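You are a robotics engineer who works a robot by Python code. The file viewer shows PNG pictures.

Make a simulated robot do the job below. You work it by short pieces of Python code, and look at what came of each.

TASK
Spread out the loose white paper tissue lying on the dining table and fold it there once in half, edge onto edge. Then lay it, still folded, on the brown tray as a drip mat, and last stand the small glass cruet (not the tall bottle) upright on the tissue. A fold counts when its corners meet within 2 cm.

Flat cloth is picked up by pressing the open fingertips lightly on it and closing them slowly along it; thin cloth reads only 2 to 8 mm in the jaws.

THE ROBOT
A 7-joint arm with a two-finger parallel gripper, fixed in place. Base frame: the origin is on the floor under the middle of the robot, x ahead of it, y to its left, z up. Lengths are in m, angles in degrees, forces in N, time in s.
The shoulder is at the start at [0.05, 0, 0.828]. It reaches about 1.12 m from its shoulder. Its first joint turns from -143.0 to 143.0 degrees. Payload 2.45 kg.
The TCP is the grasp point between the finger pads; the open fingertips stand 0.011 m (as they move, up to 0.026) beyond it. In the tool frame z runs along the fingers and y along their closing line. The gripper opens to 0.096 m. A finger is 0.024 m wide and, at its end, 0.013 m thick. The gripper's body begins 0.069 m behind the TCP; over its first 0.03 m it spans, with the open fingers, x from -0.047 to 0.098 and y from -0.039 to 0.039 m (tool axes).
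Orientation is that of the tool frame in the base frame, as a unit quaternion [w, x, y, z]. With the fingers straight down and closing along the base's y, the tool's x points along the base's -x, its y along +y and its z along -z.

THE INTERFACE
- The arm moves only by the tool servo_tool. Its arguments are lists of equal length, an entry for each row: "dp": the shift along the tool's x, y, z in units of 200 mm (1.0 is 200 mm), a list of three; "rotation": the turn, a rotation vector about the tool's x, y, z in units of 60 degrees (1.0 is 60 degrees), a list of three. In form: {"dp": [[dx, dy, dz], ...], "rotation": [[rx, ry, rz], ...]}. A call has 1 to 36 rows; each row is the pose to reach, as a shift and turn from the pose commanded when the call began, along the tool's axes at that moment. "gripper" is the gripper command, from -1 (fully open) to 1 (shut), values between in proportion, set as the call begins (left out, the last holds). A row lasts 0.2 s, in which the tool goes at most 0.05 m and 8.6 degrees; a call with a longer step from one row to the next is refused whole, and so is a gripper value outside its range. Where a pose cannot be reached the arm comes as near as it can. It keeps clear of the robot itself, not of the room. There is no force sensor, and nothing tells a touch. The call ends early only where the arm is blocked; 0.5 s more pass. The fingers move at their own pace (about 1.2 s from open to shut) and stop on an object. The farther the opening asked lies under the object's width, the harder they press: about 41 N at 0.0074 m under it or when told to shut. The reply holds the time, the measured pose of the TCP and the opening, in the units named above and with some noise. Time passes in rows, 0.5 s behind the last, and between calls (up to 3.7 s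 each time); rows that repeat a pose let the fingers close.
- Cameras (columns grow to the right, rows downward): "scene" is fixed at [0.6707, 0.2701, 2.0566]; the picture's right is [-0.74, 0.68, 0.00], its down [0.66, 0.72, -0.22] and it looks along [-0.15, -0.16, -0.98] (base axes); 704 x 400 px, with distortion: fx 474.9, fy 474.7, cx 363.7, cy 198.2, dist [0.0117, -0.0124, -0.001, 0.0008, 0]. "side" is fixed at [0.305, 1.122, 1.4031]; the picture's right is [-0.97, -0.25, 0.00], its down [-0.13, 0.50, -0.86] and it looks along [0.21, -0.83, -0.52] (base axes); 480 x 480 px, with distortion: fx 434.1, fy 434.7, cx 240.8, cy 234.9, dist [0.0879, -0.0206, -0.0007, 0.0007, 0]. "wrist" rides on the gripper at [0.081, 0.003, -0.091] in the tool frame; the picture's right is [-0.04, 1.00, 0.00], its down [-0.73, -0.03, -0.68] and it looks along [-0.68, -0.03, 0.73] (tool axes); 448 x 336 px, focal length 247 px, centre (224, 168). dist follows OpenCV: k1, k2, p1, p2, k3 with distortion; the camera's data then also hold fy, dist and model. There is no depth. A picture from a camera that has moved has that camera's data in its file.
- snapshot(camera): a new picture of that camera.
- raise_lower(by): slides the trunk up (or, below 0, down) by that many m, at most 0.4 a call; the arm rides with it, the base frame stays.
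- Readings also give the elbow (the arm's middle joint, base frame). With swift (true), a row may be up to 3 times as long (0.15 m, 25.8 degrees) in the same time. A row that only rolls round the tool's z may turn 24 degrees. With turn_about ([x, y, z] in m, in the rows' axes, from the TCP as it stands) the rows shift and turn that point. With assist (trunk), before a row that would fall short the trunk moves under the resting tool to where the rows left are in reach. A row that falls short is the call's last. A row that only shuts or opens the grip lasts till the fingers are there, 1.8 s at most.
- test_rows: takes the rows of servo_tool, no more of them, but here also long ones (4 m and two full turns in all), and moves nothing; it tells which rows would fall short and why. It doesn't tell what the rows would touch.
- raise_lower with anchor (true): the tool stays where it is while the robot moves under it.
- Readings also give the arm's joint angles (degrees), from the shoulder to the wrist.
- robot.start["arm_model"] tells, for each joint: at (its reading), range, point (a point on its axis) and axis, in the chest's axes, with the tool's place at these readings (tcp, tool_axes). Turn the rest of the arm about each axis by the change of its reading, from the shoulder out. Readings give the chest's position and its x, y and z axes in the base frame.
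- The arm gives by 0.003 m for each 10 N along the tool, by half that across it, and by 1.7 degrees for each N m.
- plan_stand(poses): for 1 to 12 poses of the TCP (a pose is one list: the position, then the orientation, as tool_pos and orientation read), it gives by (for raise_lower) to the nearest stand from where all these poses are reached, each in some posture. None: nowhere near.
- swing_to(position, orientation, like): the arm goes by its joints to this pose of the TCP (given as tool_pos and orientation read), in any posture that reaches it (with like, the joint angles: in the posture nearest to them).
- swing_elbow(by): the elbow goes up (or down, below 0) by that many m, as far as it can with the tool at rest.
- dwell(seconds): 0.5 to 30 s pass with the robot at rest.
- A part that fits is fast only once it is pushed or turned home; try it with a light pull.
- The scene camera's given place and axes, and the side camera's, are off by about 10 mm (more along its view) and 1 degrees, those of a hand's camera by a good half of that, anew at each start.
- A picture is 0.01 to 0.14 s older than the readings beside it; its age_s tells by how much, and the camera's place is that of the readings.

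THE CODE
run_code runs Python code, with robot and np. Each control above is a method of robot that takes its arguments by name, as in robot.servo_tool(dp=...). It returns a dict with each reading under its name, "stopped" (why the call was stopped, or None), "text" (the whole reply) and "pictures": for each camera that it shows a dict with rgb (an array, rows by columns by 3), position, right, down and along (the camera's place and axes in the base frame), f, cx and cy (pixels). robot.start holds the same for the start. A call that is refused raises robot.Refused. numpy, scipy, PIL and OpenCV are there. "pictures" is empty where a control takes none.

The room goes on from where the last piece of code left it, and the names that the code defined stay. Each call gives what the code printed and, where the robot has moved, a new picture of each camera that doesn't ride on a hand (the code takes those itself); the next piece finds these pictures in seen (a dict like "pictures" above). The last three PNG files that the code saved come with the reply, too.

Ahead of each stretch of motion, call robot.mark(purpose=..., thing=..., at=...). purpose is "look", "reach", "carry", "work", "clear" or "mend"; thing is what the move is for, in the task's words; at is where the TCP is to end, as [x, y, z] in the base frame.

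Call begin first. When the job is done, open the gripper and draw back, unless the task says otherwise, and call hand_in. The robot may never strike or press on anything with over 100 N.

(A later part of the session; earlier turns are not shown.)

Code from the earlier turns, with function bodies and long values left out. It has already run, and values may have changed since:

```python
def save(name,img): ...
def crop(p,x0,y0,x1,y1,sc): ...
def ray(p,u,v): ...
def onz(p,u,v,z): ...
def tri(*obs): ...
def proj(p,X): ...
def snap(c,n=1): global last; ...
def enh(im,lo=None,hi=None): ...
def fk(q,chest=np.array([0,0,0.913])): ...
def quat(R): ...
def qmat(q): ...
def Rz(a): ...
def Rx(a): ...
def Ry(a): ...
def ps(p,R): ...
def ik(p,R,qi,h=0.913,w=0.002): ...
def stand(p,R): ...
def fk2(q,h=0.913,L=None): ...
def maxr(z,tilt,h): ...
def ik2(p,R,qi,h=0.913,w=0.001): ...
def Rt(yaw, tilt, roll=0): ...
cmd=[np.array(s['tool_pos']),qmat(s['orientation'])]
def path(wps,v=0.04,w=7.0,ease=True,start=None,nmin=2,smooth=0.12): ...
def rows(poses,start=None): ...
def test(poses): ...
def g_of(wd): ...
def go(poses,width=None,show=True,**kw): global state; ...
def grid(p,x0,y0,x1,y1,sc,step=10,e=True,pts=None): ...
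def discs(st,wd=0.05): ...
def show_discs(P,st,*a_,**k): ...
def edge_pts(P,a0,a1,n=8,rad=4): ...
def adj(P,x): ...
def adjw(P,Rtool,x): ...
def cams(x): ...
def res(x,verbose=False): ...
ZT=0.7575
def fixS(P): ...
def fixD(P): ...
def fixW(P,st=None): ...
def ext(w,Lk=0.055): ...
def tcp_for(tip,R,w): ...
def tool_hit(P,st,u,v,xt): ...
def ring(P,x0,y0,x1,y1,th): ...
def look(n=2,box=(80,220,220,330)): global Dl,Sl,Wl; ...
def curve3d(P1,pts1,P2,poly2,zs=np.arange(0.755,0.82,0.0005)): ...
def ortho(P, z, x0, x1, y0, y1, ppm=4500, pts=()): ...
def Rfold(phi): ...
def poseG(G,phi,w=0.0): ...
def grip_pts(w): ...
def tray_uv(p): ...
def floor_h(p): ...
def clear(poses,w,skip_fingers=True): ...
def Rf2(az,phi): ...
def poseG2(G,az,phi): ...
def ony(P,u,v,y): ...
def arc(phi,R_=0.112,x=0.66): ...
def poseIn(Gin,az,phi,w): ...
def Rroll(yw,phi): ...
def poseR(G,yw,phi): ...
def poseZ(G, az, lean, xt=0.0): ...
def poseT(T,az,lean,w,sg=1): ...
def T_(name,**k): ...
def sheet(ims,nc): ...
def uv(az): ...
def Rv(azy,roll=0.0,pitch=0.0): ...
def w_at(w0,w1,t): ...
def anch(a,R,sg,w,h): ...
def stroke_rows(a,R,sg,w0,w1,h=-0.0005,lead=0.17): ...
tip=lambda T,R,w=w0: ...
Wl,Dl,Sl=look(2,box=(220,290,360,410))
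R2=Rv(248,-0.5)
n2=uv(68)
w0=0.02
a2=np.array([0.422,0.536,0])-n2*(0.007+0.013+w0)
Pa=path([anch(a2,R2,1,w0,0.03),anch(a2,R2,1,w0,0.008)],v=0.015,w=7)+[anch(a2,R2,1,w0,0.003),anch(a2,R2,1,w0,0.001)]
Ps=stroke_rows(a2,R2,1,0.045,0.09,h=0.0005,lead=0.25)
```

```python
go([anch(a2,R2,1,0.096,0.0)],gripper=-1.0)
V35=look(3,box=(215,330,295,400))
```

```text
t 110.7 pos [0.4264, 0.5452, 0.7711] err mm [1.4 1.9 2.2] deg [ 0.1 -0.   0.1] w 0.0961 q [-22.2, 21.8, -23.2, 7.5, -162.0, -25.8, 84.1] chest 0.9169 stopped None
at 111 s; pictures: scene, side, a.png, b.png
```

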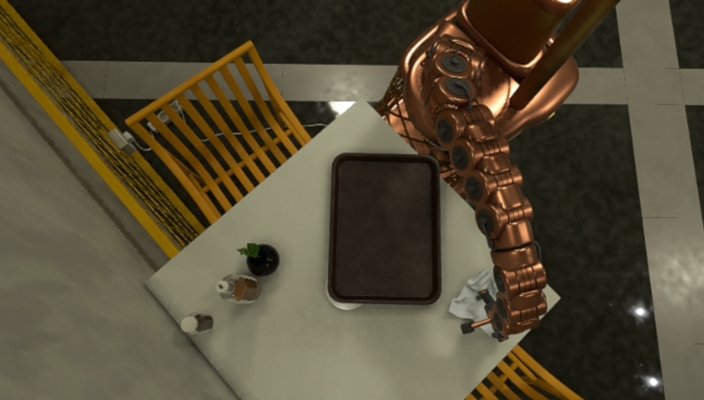

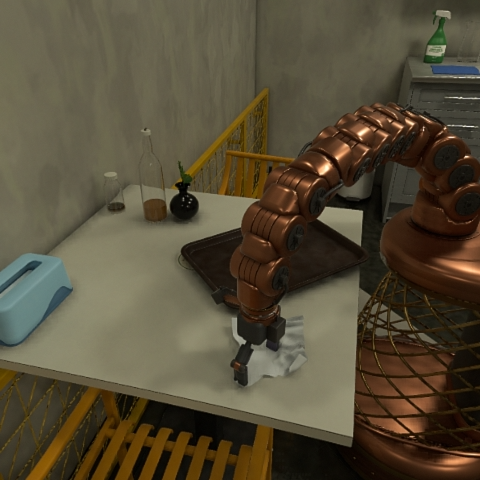

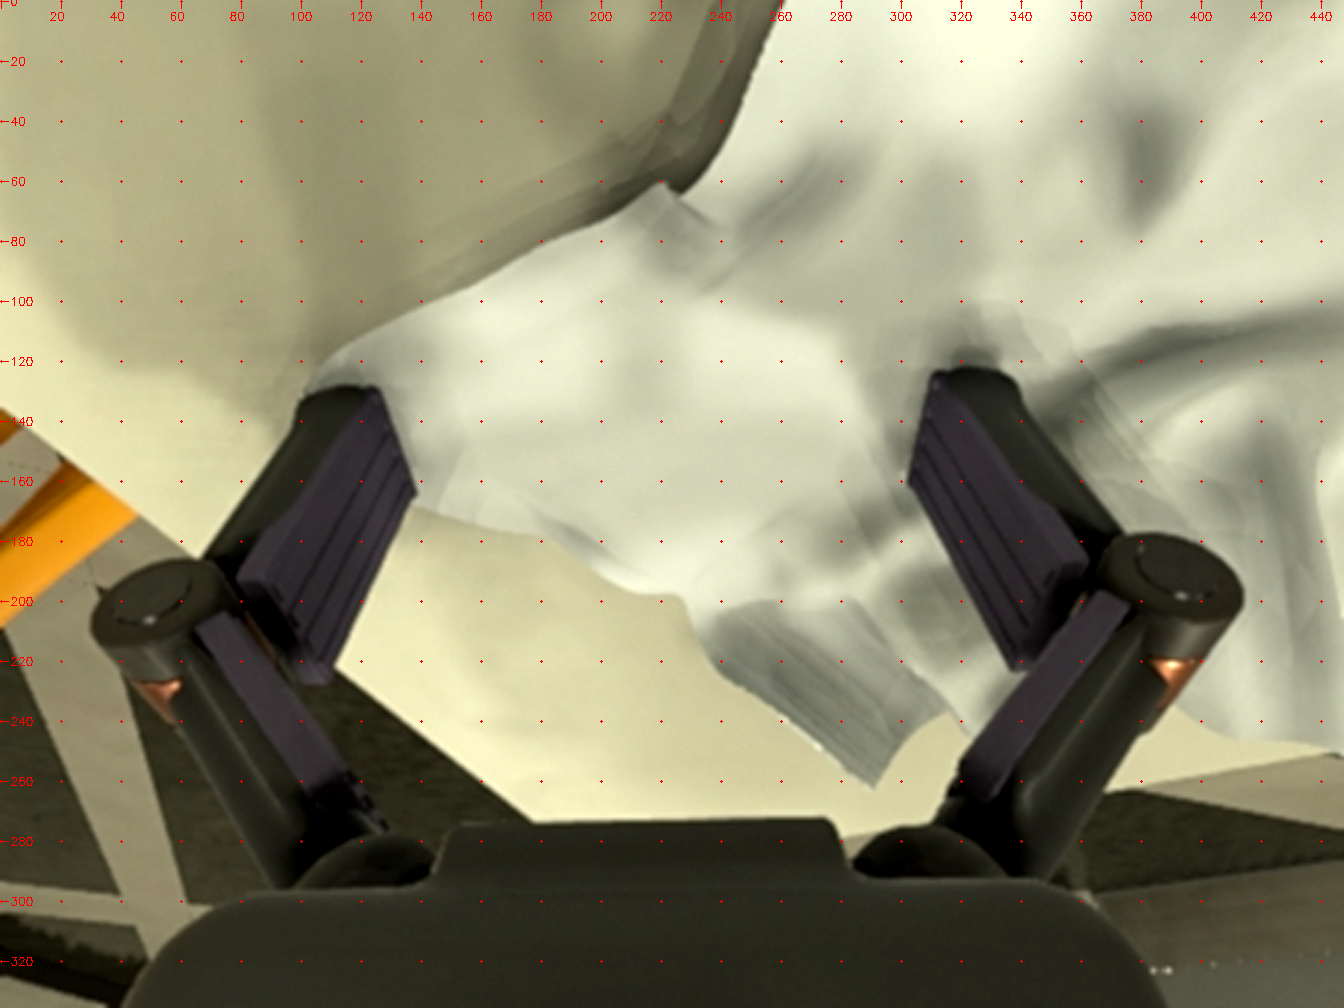

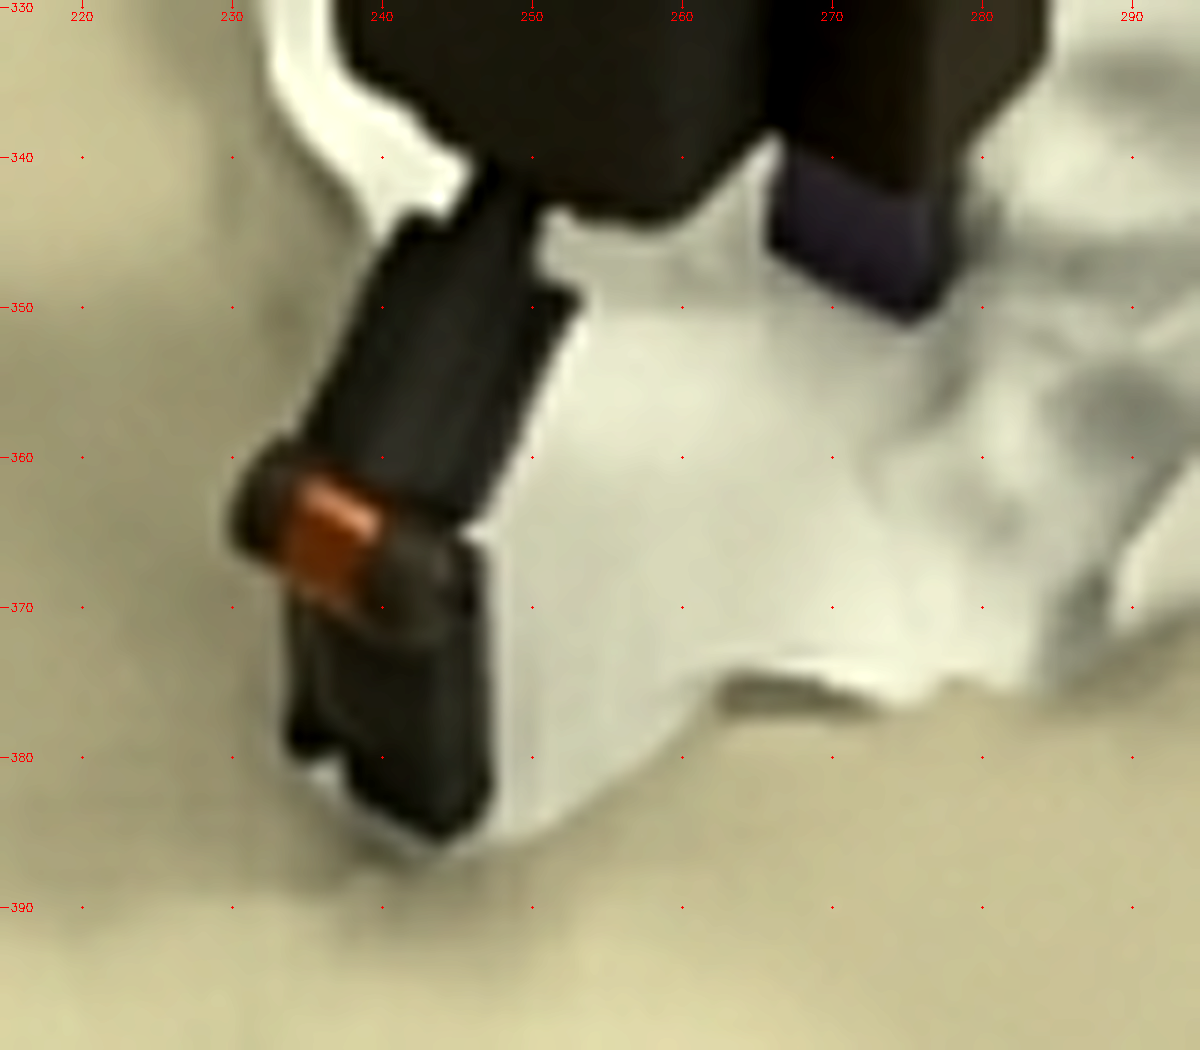

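```python
Pp=path([(cmd[0]+[0.001,0.002,0.022],cmd[1]),(np.array([0.40,0.525,0.838]),Rv(280)),(np.array([0.385,0.52,0.845]),Rv(322))],v=0.025,w=8)
print(test(Pp))
robot.mark(purpose='reach',thing='white paper tissue (second folded-in corner)',at=[0.385,0.52,0.845])
go(Pp)
V36=look(4,box=(215,295,335,400))
save('c.png',grid(Sl,430,240,550,350,9))
```

```text
every row is in reach
t 113.9 pos [0.3855, 0.5208, 0.8456] err mm [0.5 0.8 0.6] deg [ 0.   0.  -0.2] w 0.0958 q [-13.5, 16.4, -29.6, 8.0, -145.5, -27.7, 8.9] chest 0.9152 stopped None
at 114 s; pictures: scene, side, a.png, b.png, c.png
```

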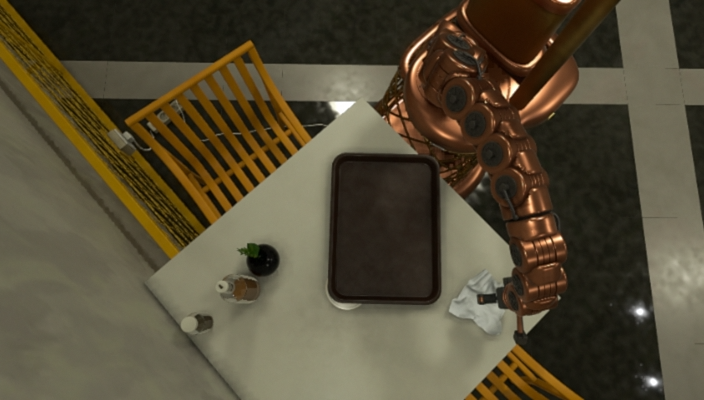

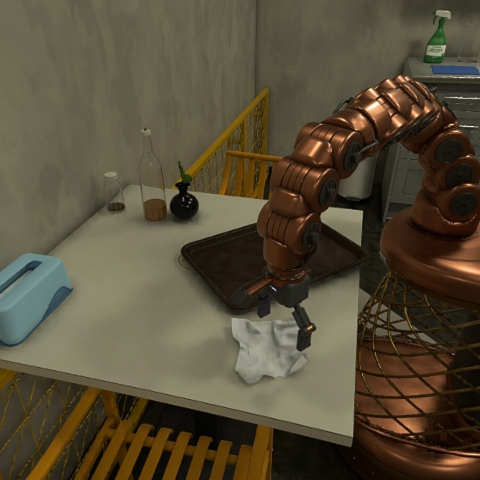

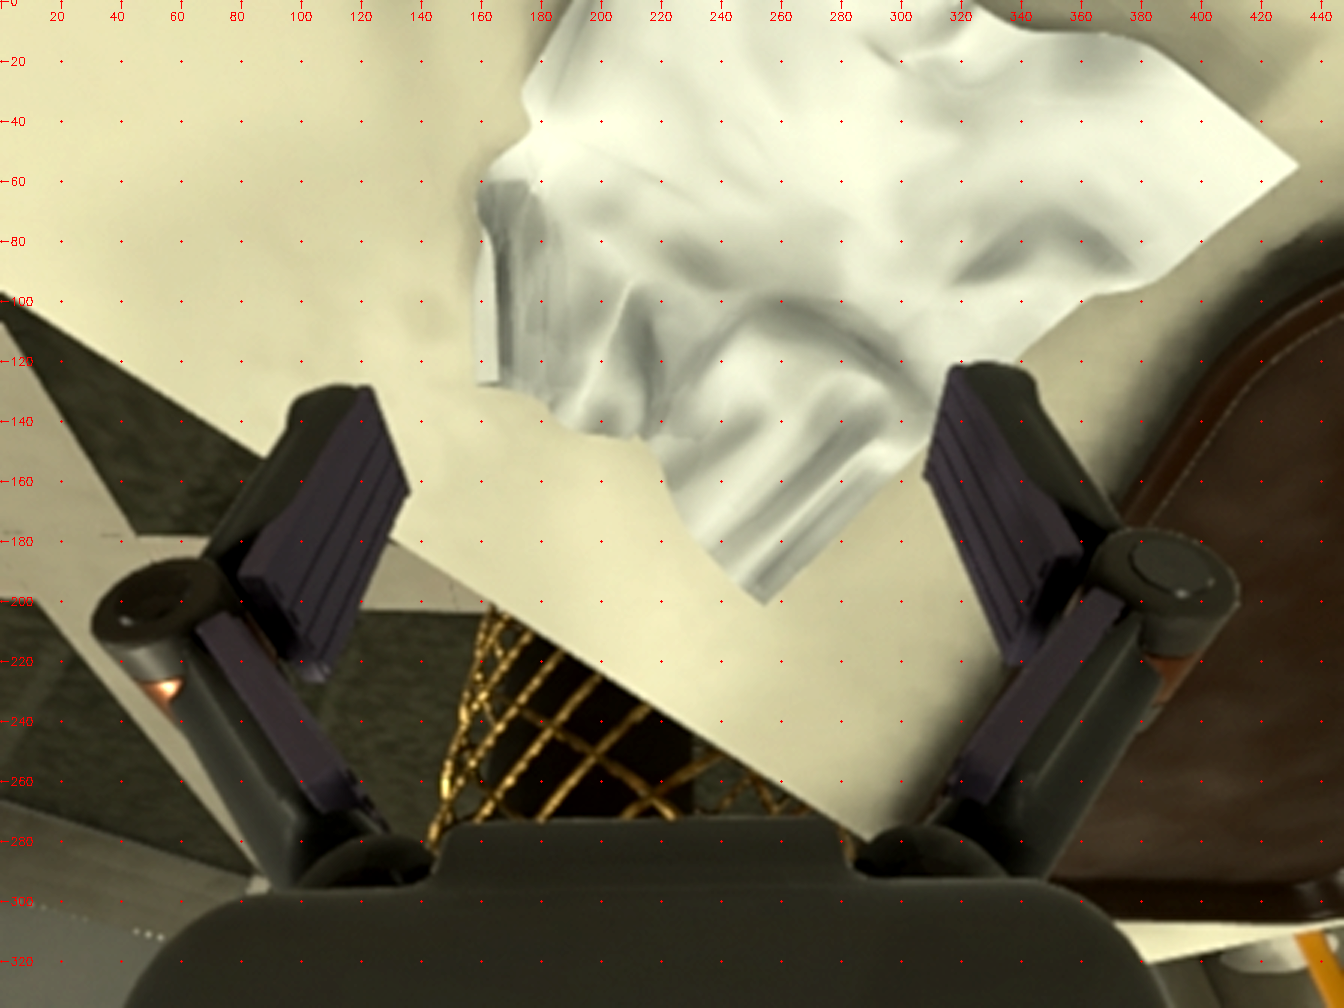

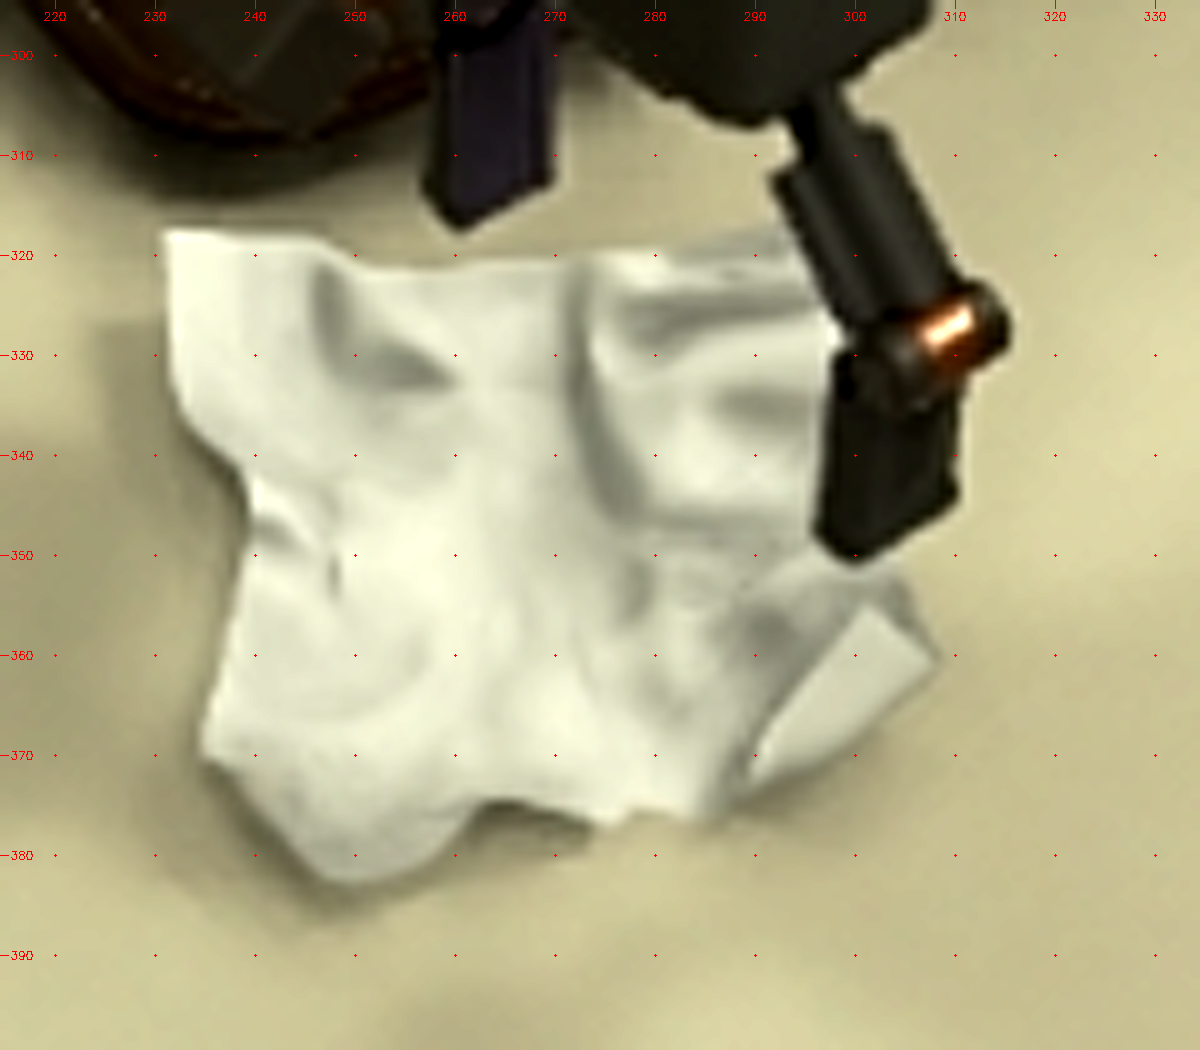

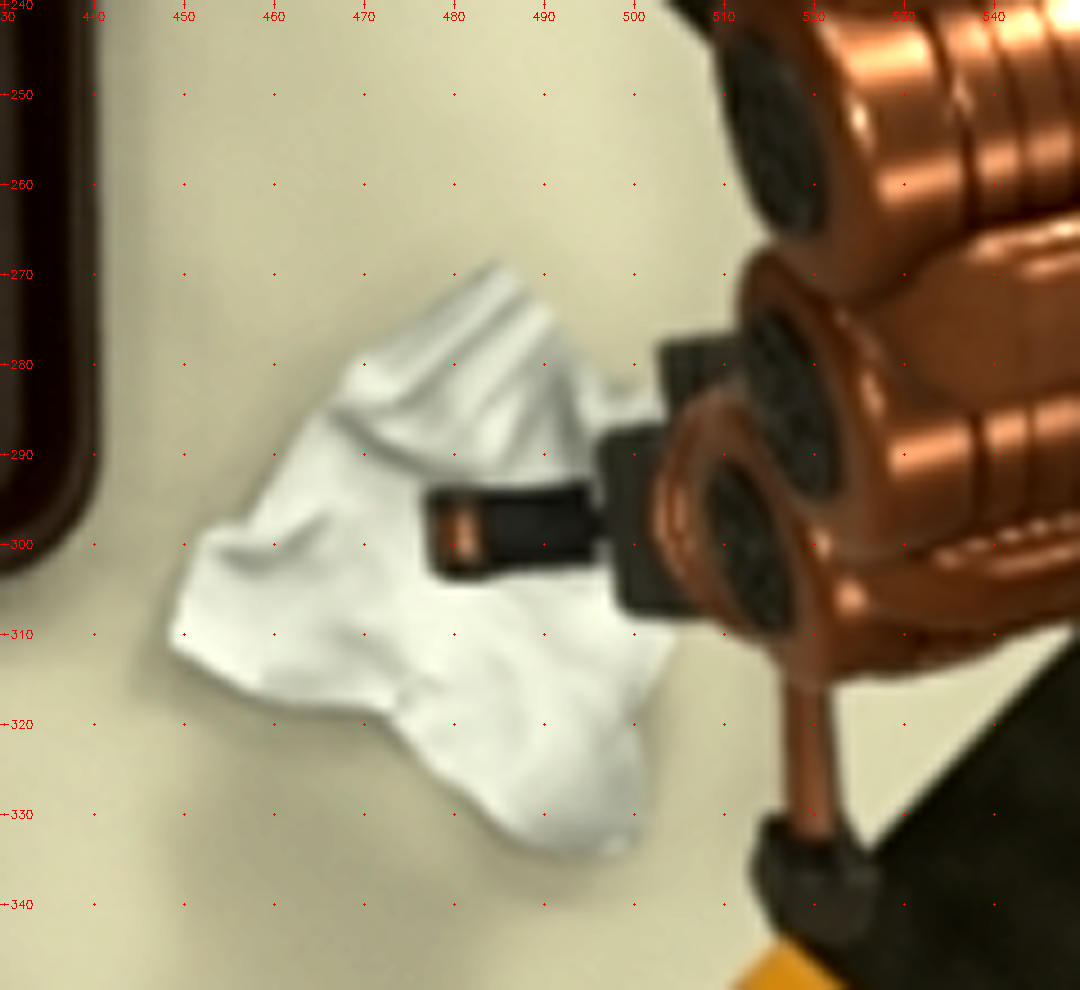

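```python
W,D,S=V36
B=T_('B',D=(231,317.5),S=(448,311),W=(433,55))
A=T_('A',W=(255,201),S=(485,268))
Dt=T_('Dtip',D=(302,355),W=(166,127))
Dh2=T_('Dh2',D=(308.5,360),W=(159,127.5))
Dh1=T_('Dh1',D=(288,374),W=(160,70))
for uvD in [(238,371),(240,373),(242,375),(235,370)]: T_('C?',D=uvD,S=(499,333))
save('a.png',grid(D,225,355,270,392,26,step=5))
save('b.png',grid(S,475,315,510,342,30,step=5))
save('c.png',ortho(W,ZT+0.008,0.29,0.52,0.40,0.62))
```

```text
B [0.5001 0.4609 0.7845] h 27 [1.4 0.9 2.3]
A [0.3553 0.4459 0.8129] h 55 [0.9 0.9]
Dtip [0.3426 0.5314 0.7901] h 33 [1.5 1.5]
Dh2 [0.3304 0.5303 0.7788] h 21 [0.8 0.8]
Dh1 [0.3613 0.5579 0.7645] h 7 [3.4 3.4]
C? [0.446  0.5934 0.7845] h 27 [3.9 3.9]
C? [0.4437 0.5939 0.7802] h 23 [2.4 2.4]
C? [0.4415 0.5943 0.776 ] h 18 [0.8 0.8]
C? [0.4488 0.5937 0.787 ] h 30 [6.5 6.5]
at 114 s; pictures: a.png, b.png, c.png
```

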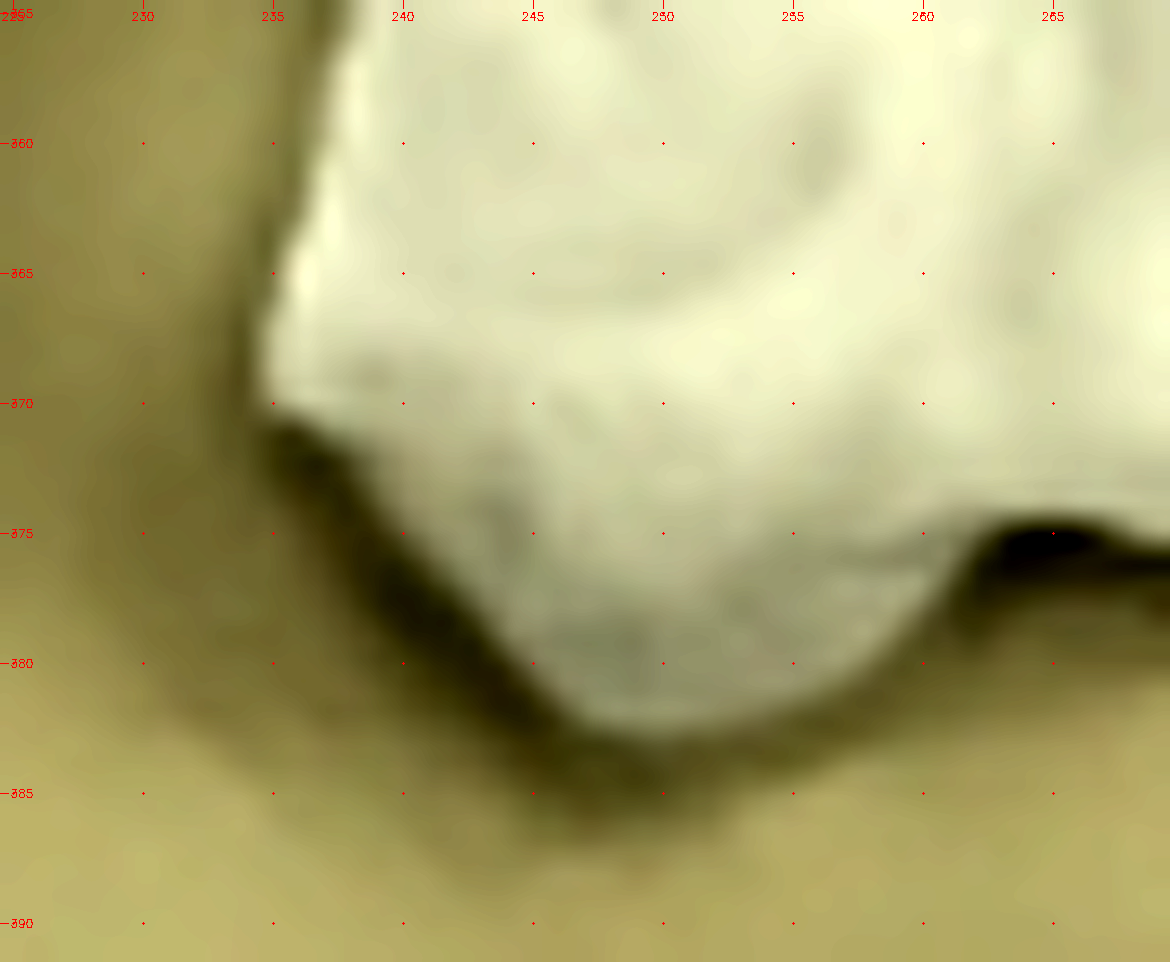

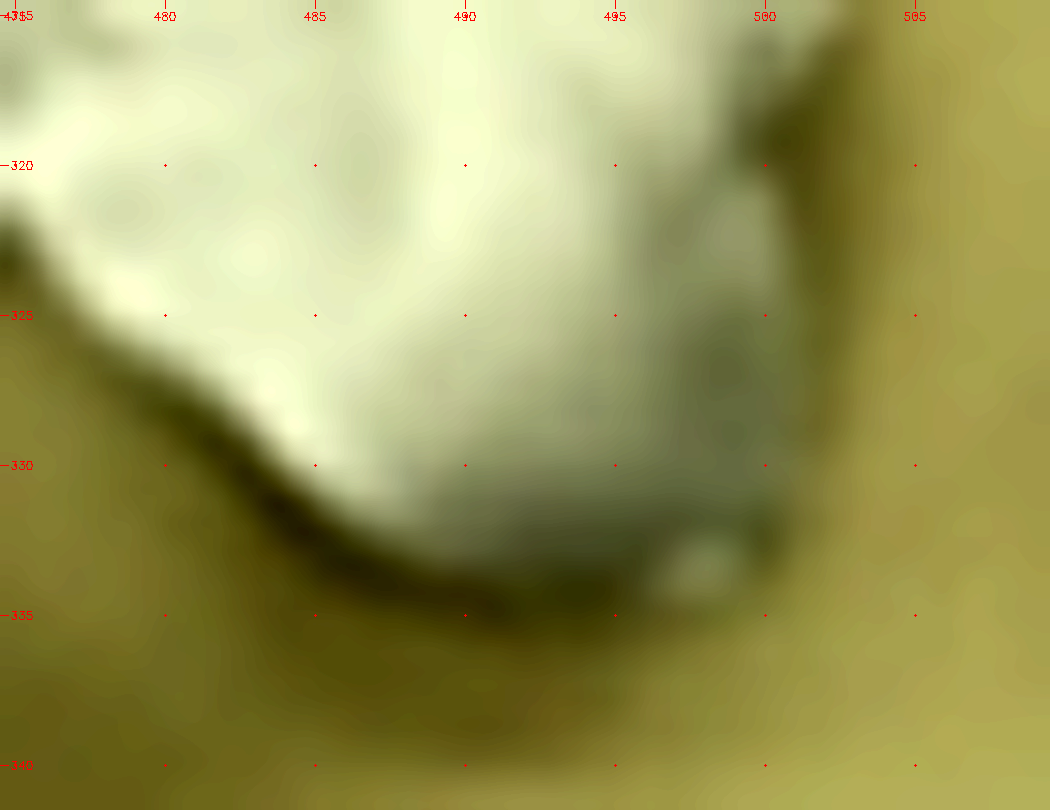

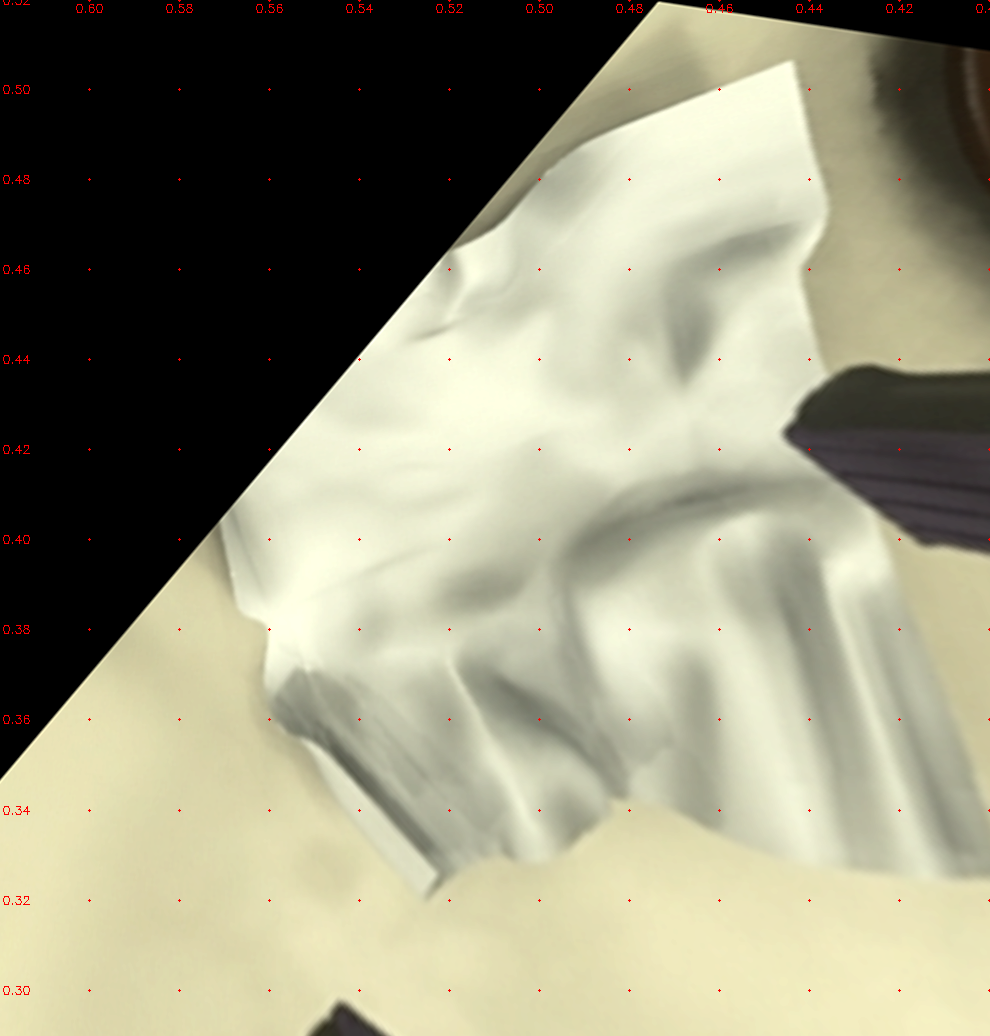

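```python
R3=Rv(328,-0.5);n3=uv(148);w0=0.004
a3=np.array([0.319,0.543,0])-n3*0.059
Pa=path([anch(a3,R3,1,w0,0.05),anch(a3,R3,1,w0,0.008)],v=0.012,w=7)+[anch(a3,R3,1,w0,0.003),anch(a3,R3,1,w0,0.001)]
print(a3,test(Pa),len(Pa))
robot.mark(purpose='reach',thing='white paper tissue (second folded-in corner)',at=[round(float(x),3) for x in Pa[-1][0]])
go(Pa,width=w0)
V37=look(2,box=(235,305,335,390))
import shutil;shutil.copy('a.png','c.png')
robot.mark(purpose='work',thing='white paper tissue (open the second folded-in corner)',at=[round(float(x),3) for x in anch(a3,R3,1,0.04,0.001)[0]])
go([anch(a3,R3,1,w,0.001) for w in (0.025,0.038)],width=0.038)
V38=look(3,box=(235,305,335,390))
```

```text
[0.369  0.5117 0.    ] every row is in reach 10
t 116.1 pos [0.3686, 0.5141, 0.7871] err mm [1.1 1.4 3.2] deg [ 0.  -0.3 -0.1] w 0.0028 q [-21.5, 16.2, -28.2, 12.6, -143.7, -23.2, -2.0] chest 0.9147 stopped None
t 117.5 pos [0.3528, 0.5225, 0.7857] err mm [-0.3  0.8  1.7] deg [ 0.1 -0.4 -0.1] w 0.0388 q [-22.4, 16.2, -28.8, 12.4, -143.4, -23.3, 0.0] chest 0.9159 stopped None
at 118 s; pictures: scene, side, c.png, a.png, b.png
```

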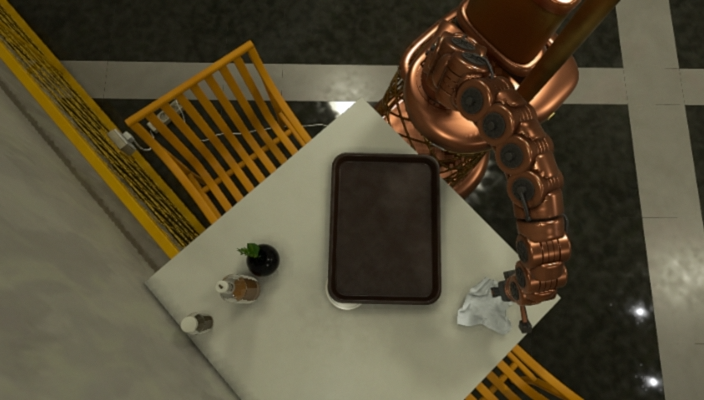

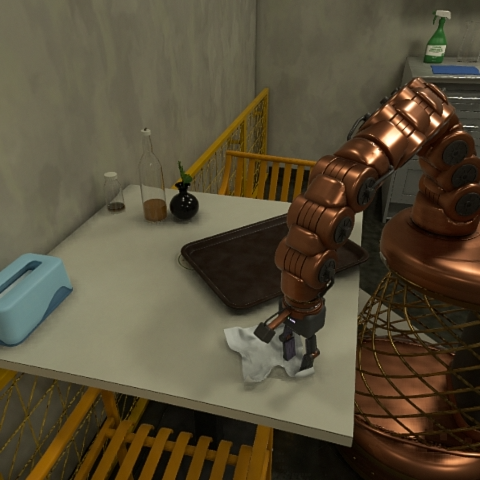

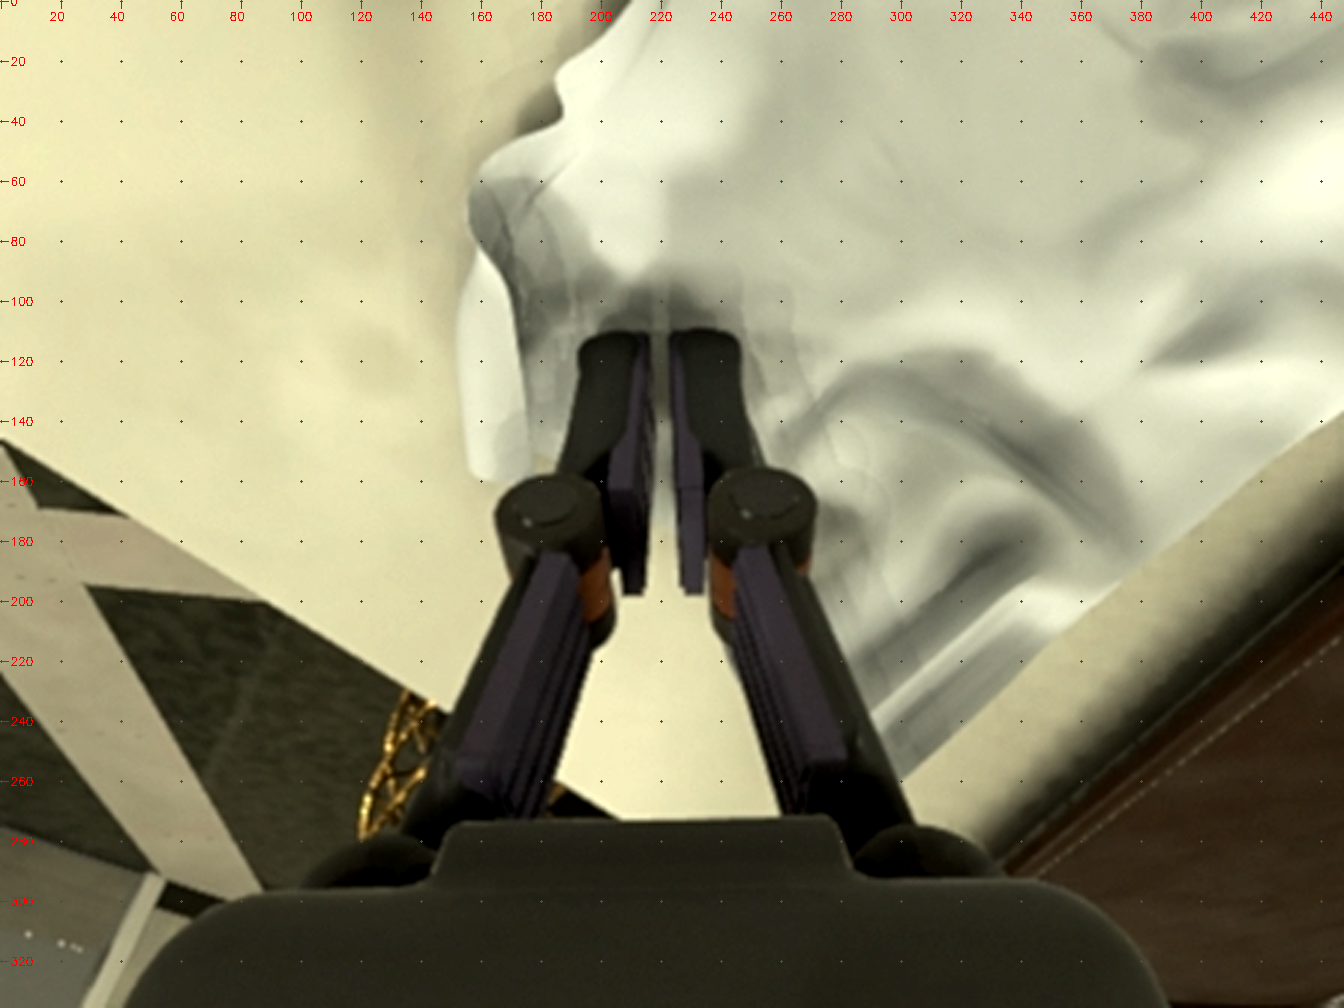

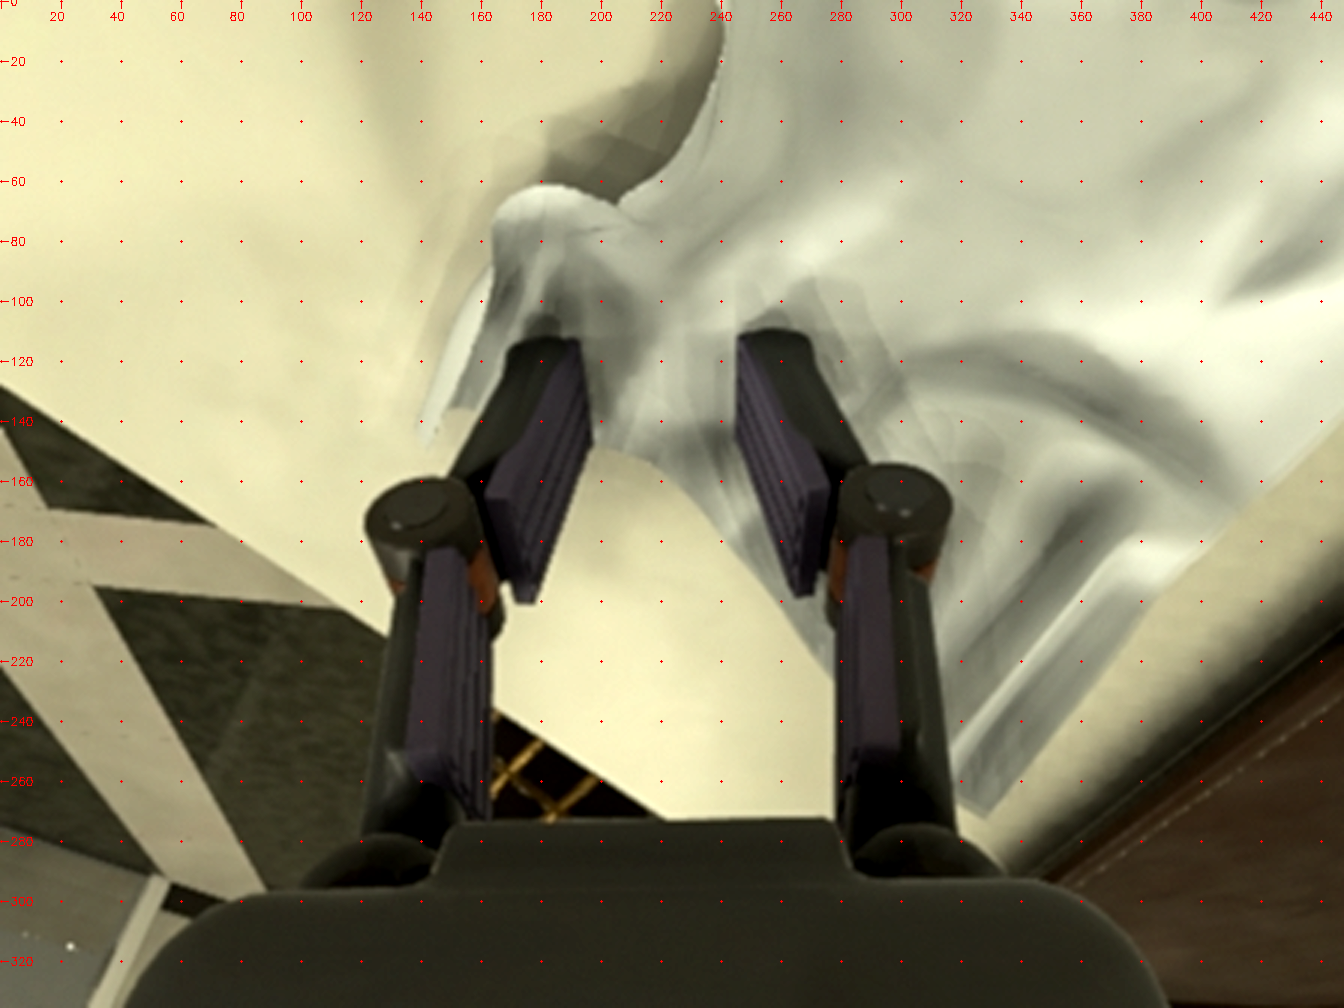

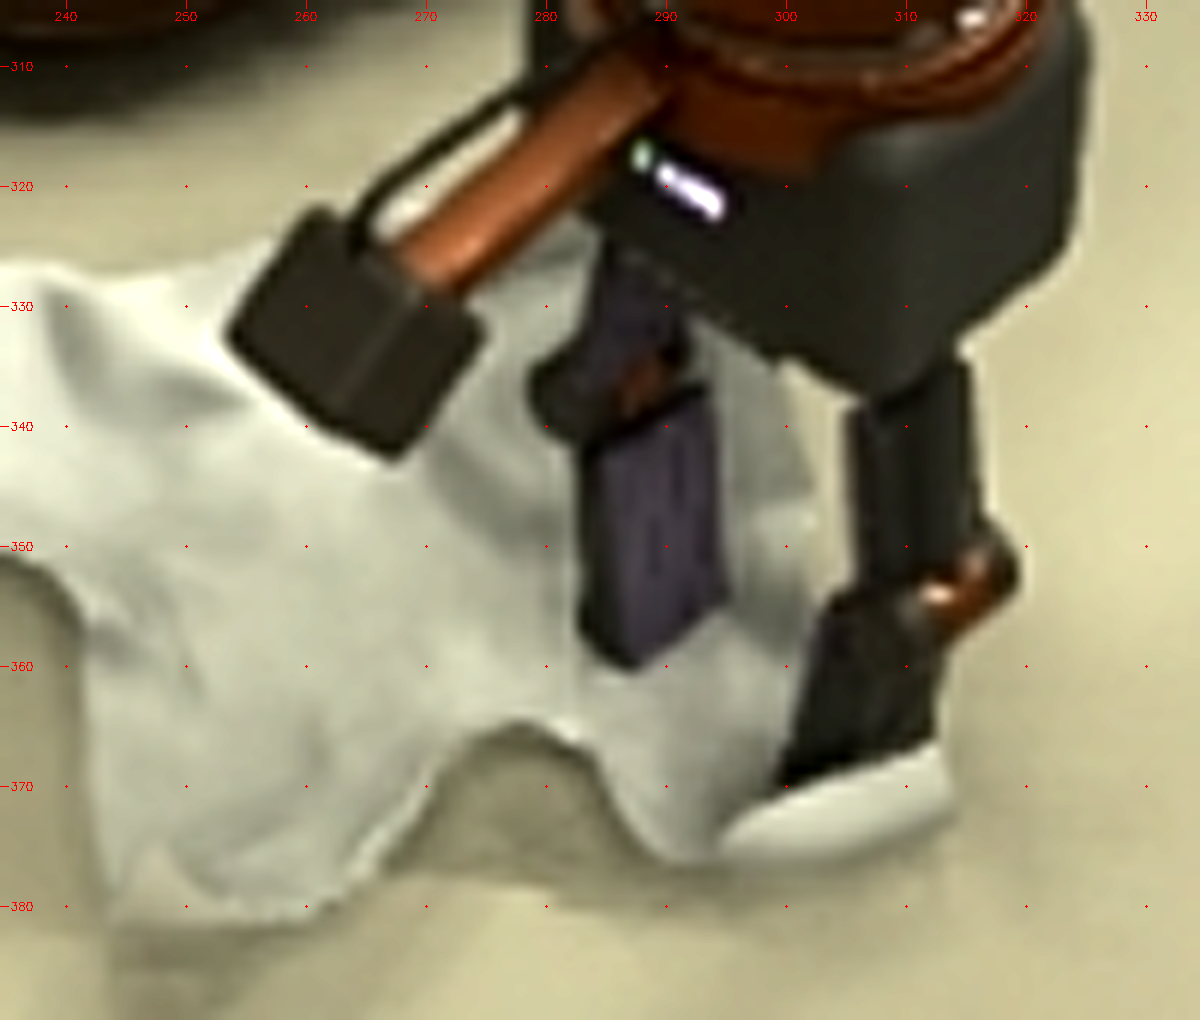

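```python
R3b=Rv(328,-4.0)
go([anch(a3,R3b,1,0.039,0.0015),anch(a3,R3b,1,0.039,0.0015)],show=False)
V39=look(2,box=(235,305,335,390))
shutil.copy('a.png','c.png')
```

```text
at 119 s; pictures: scene, side, a.png, b.png, c.png
```

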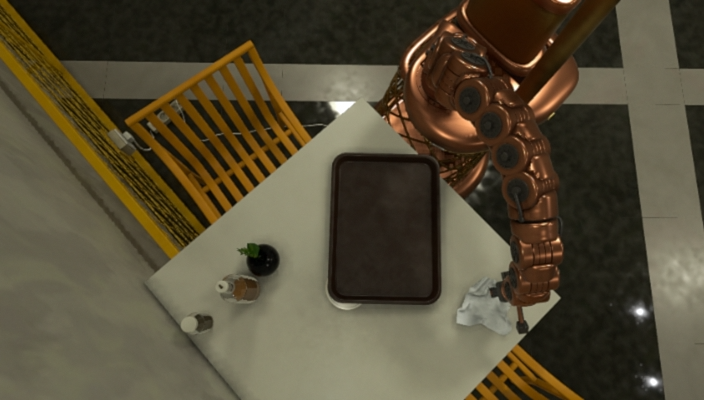

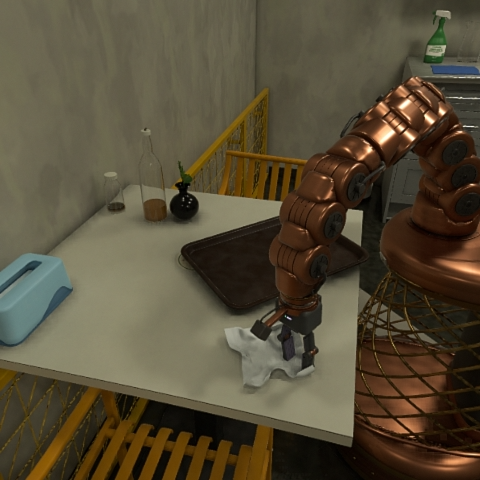

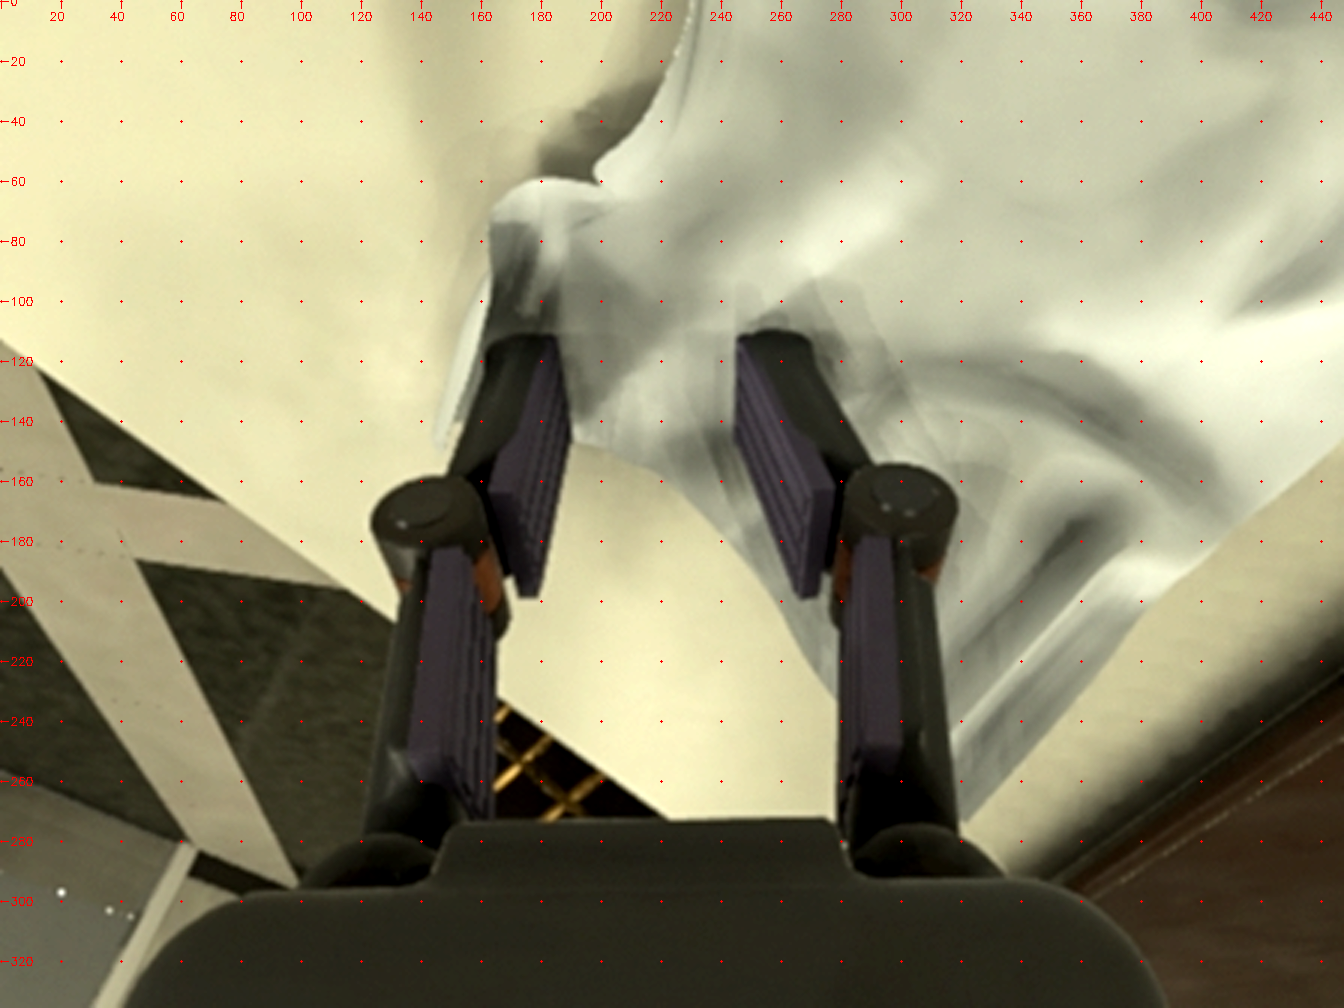

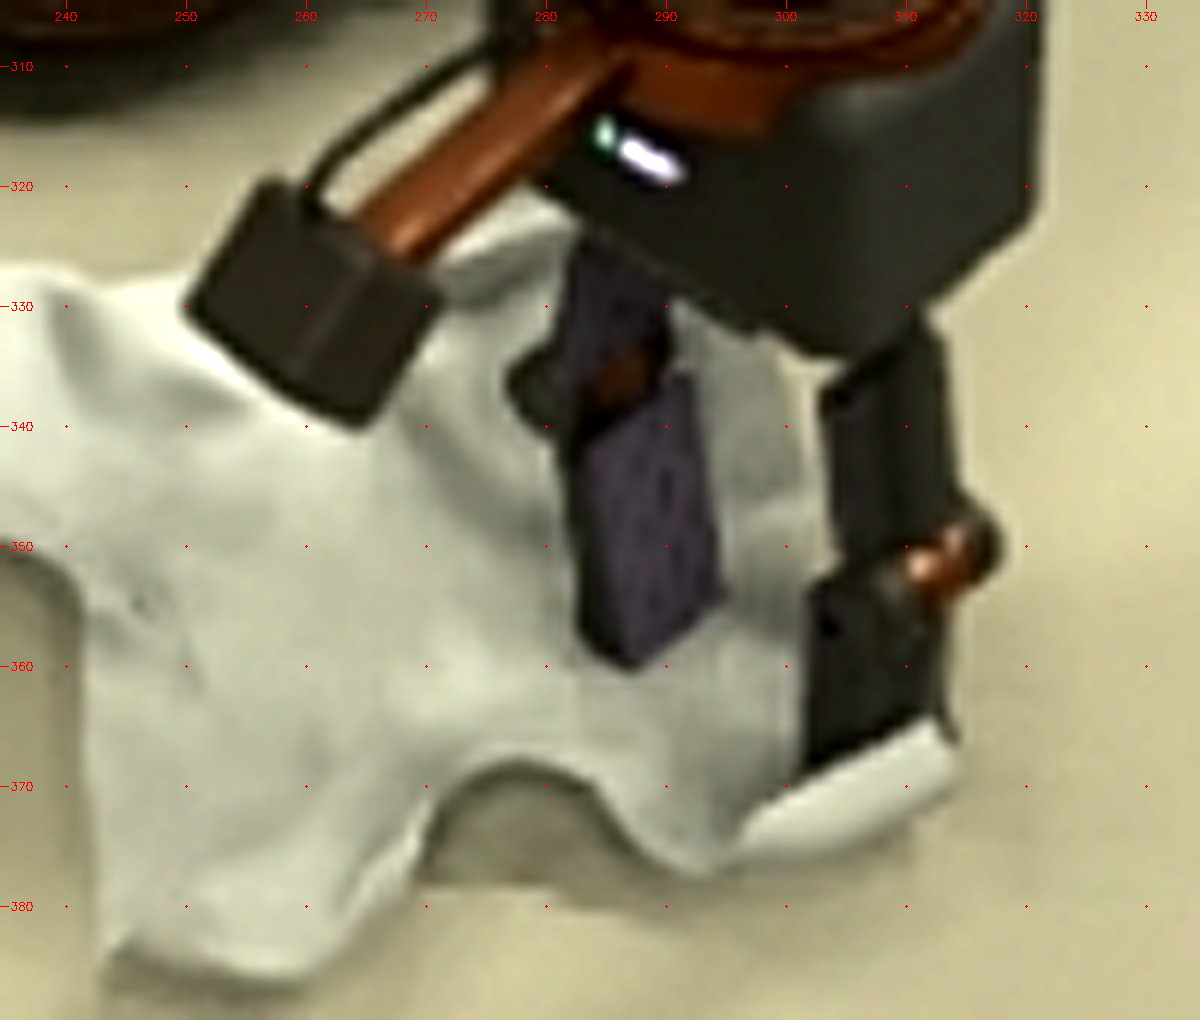

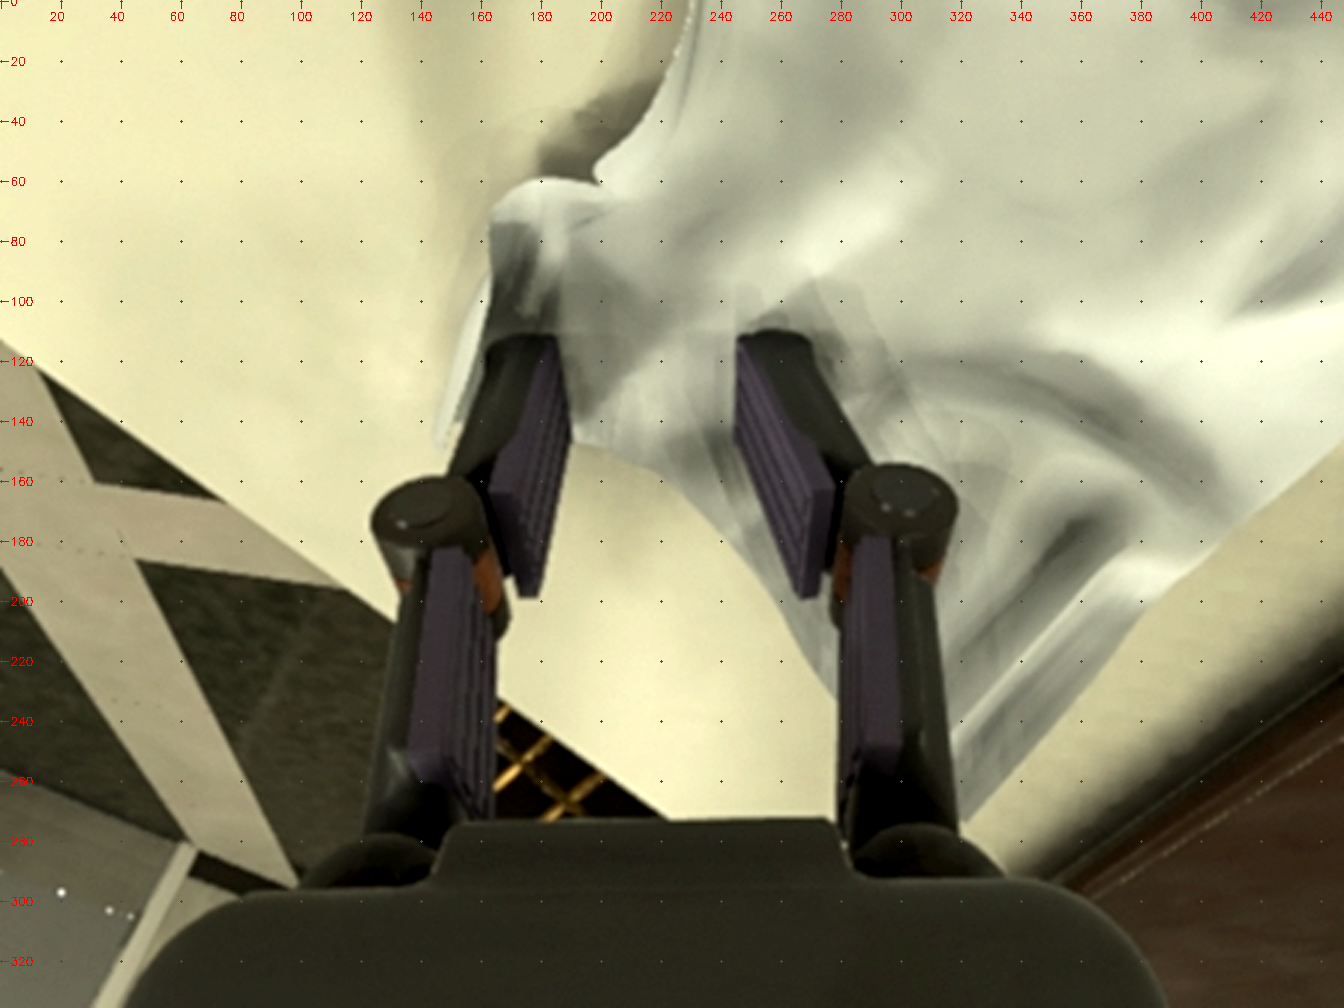

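```python
go([anch(a3,Rv(328,-3.2),1,0.056,0.0015),anch(a3,Rv(328,-2.2),1,0.065,0.0012)],width=0.065)
V40=look(3,box=(235,305,335,390))
```

```text
t 120.3 pos [0.3427, 0.5295, 0.7828] err mm [0.5 1.  1.6] deg [-0.2 -0.1 -0. ] w 0.0654 q [-22.6, 16.4, -28.8, 12.4, -141.8, -23.2, -0.4] chest 0.9159 stopped None
at 121 s; pictures: scene, side, a.png, b.png
```

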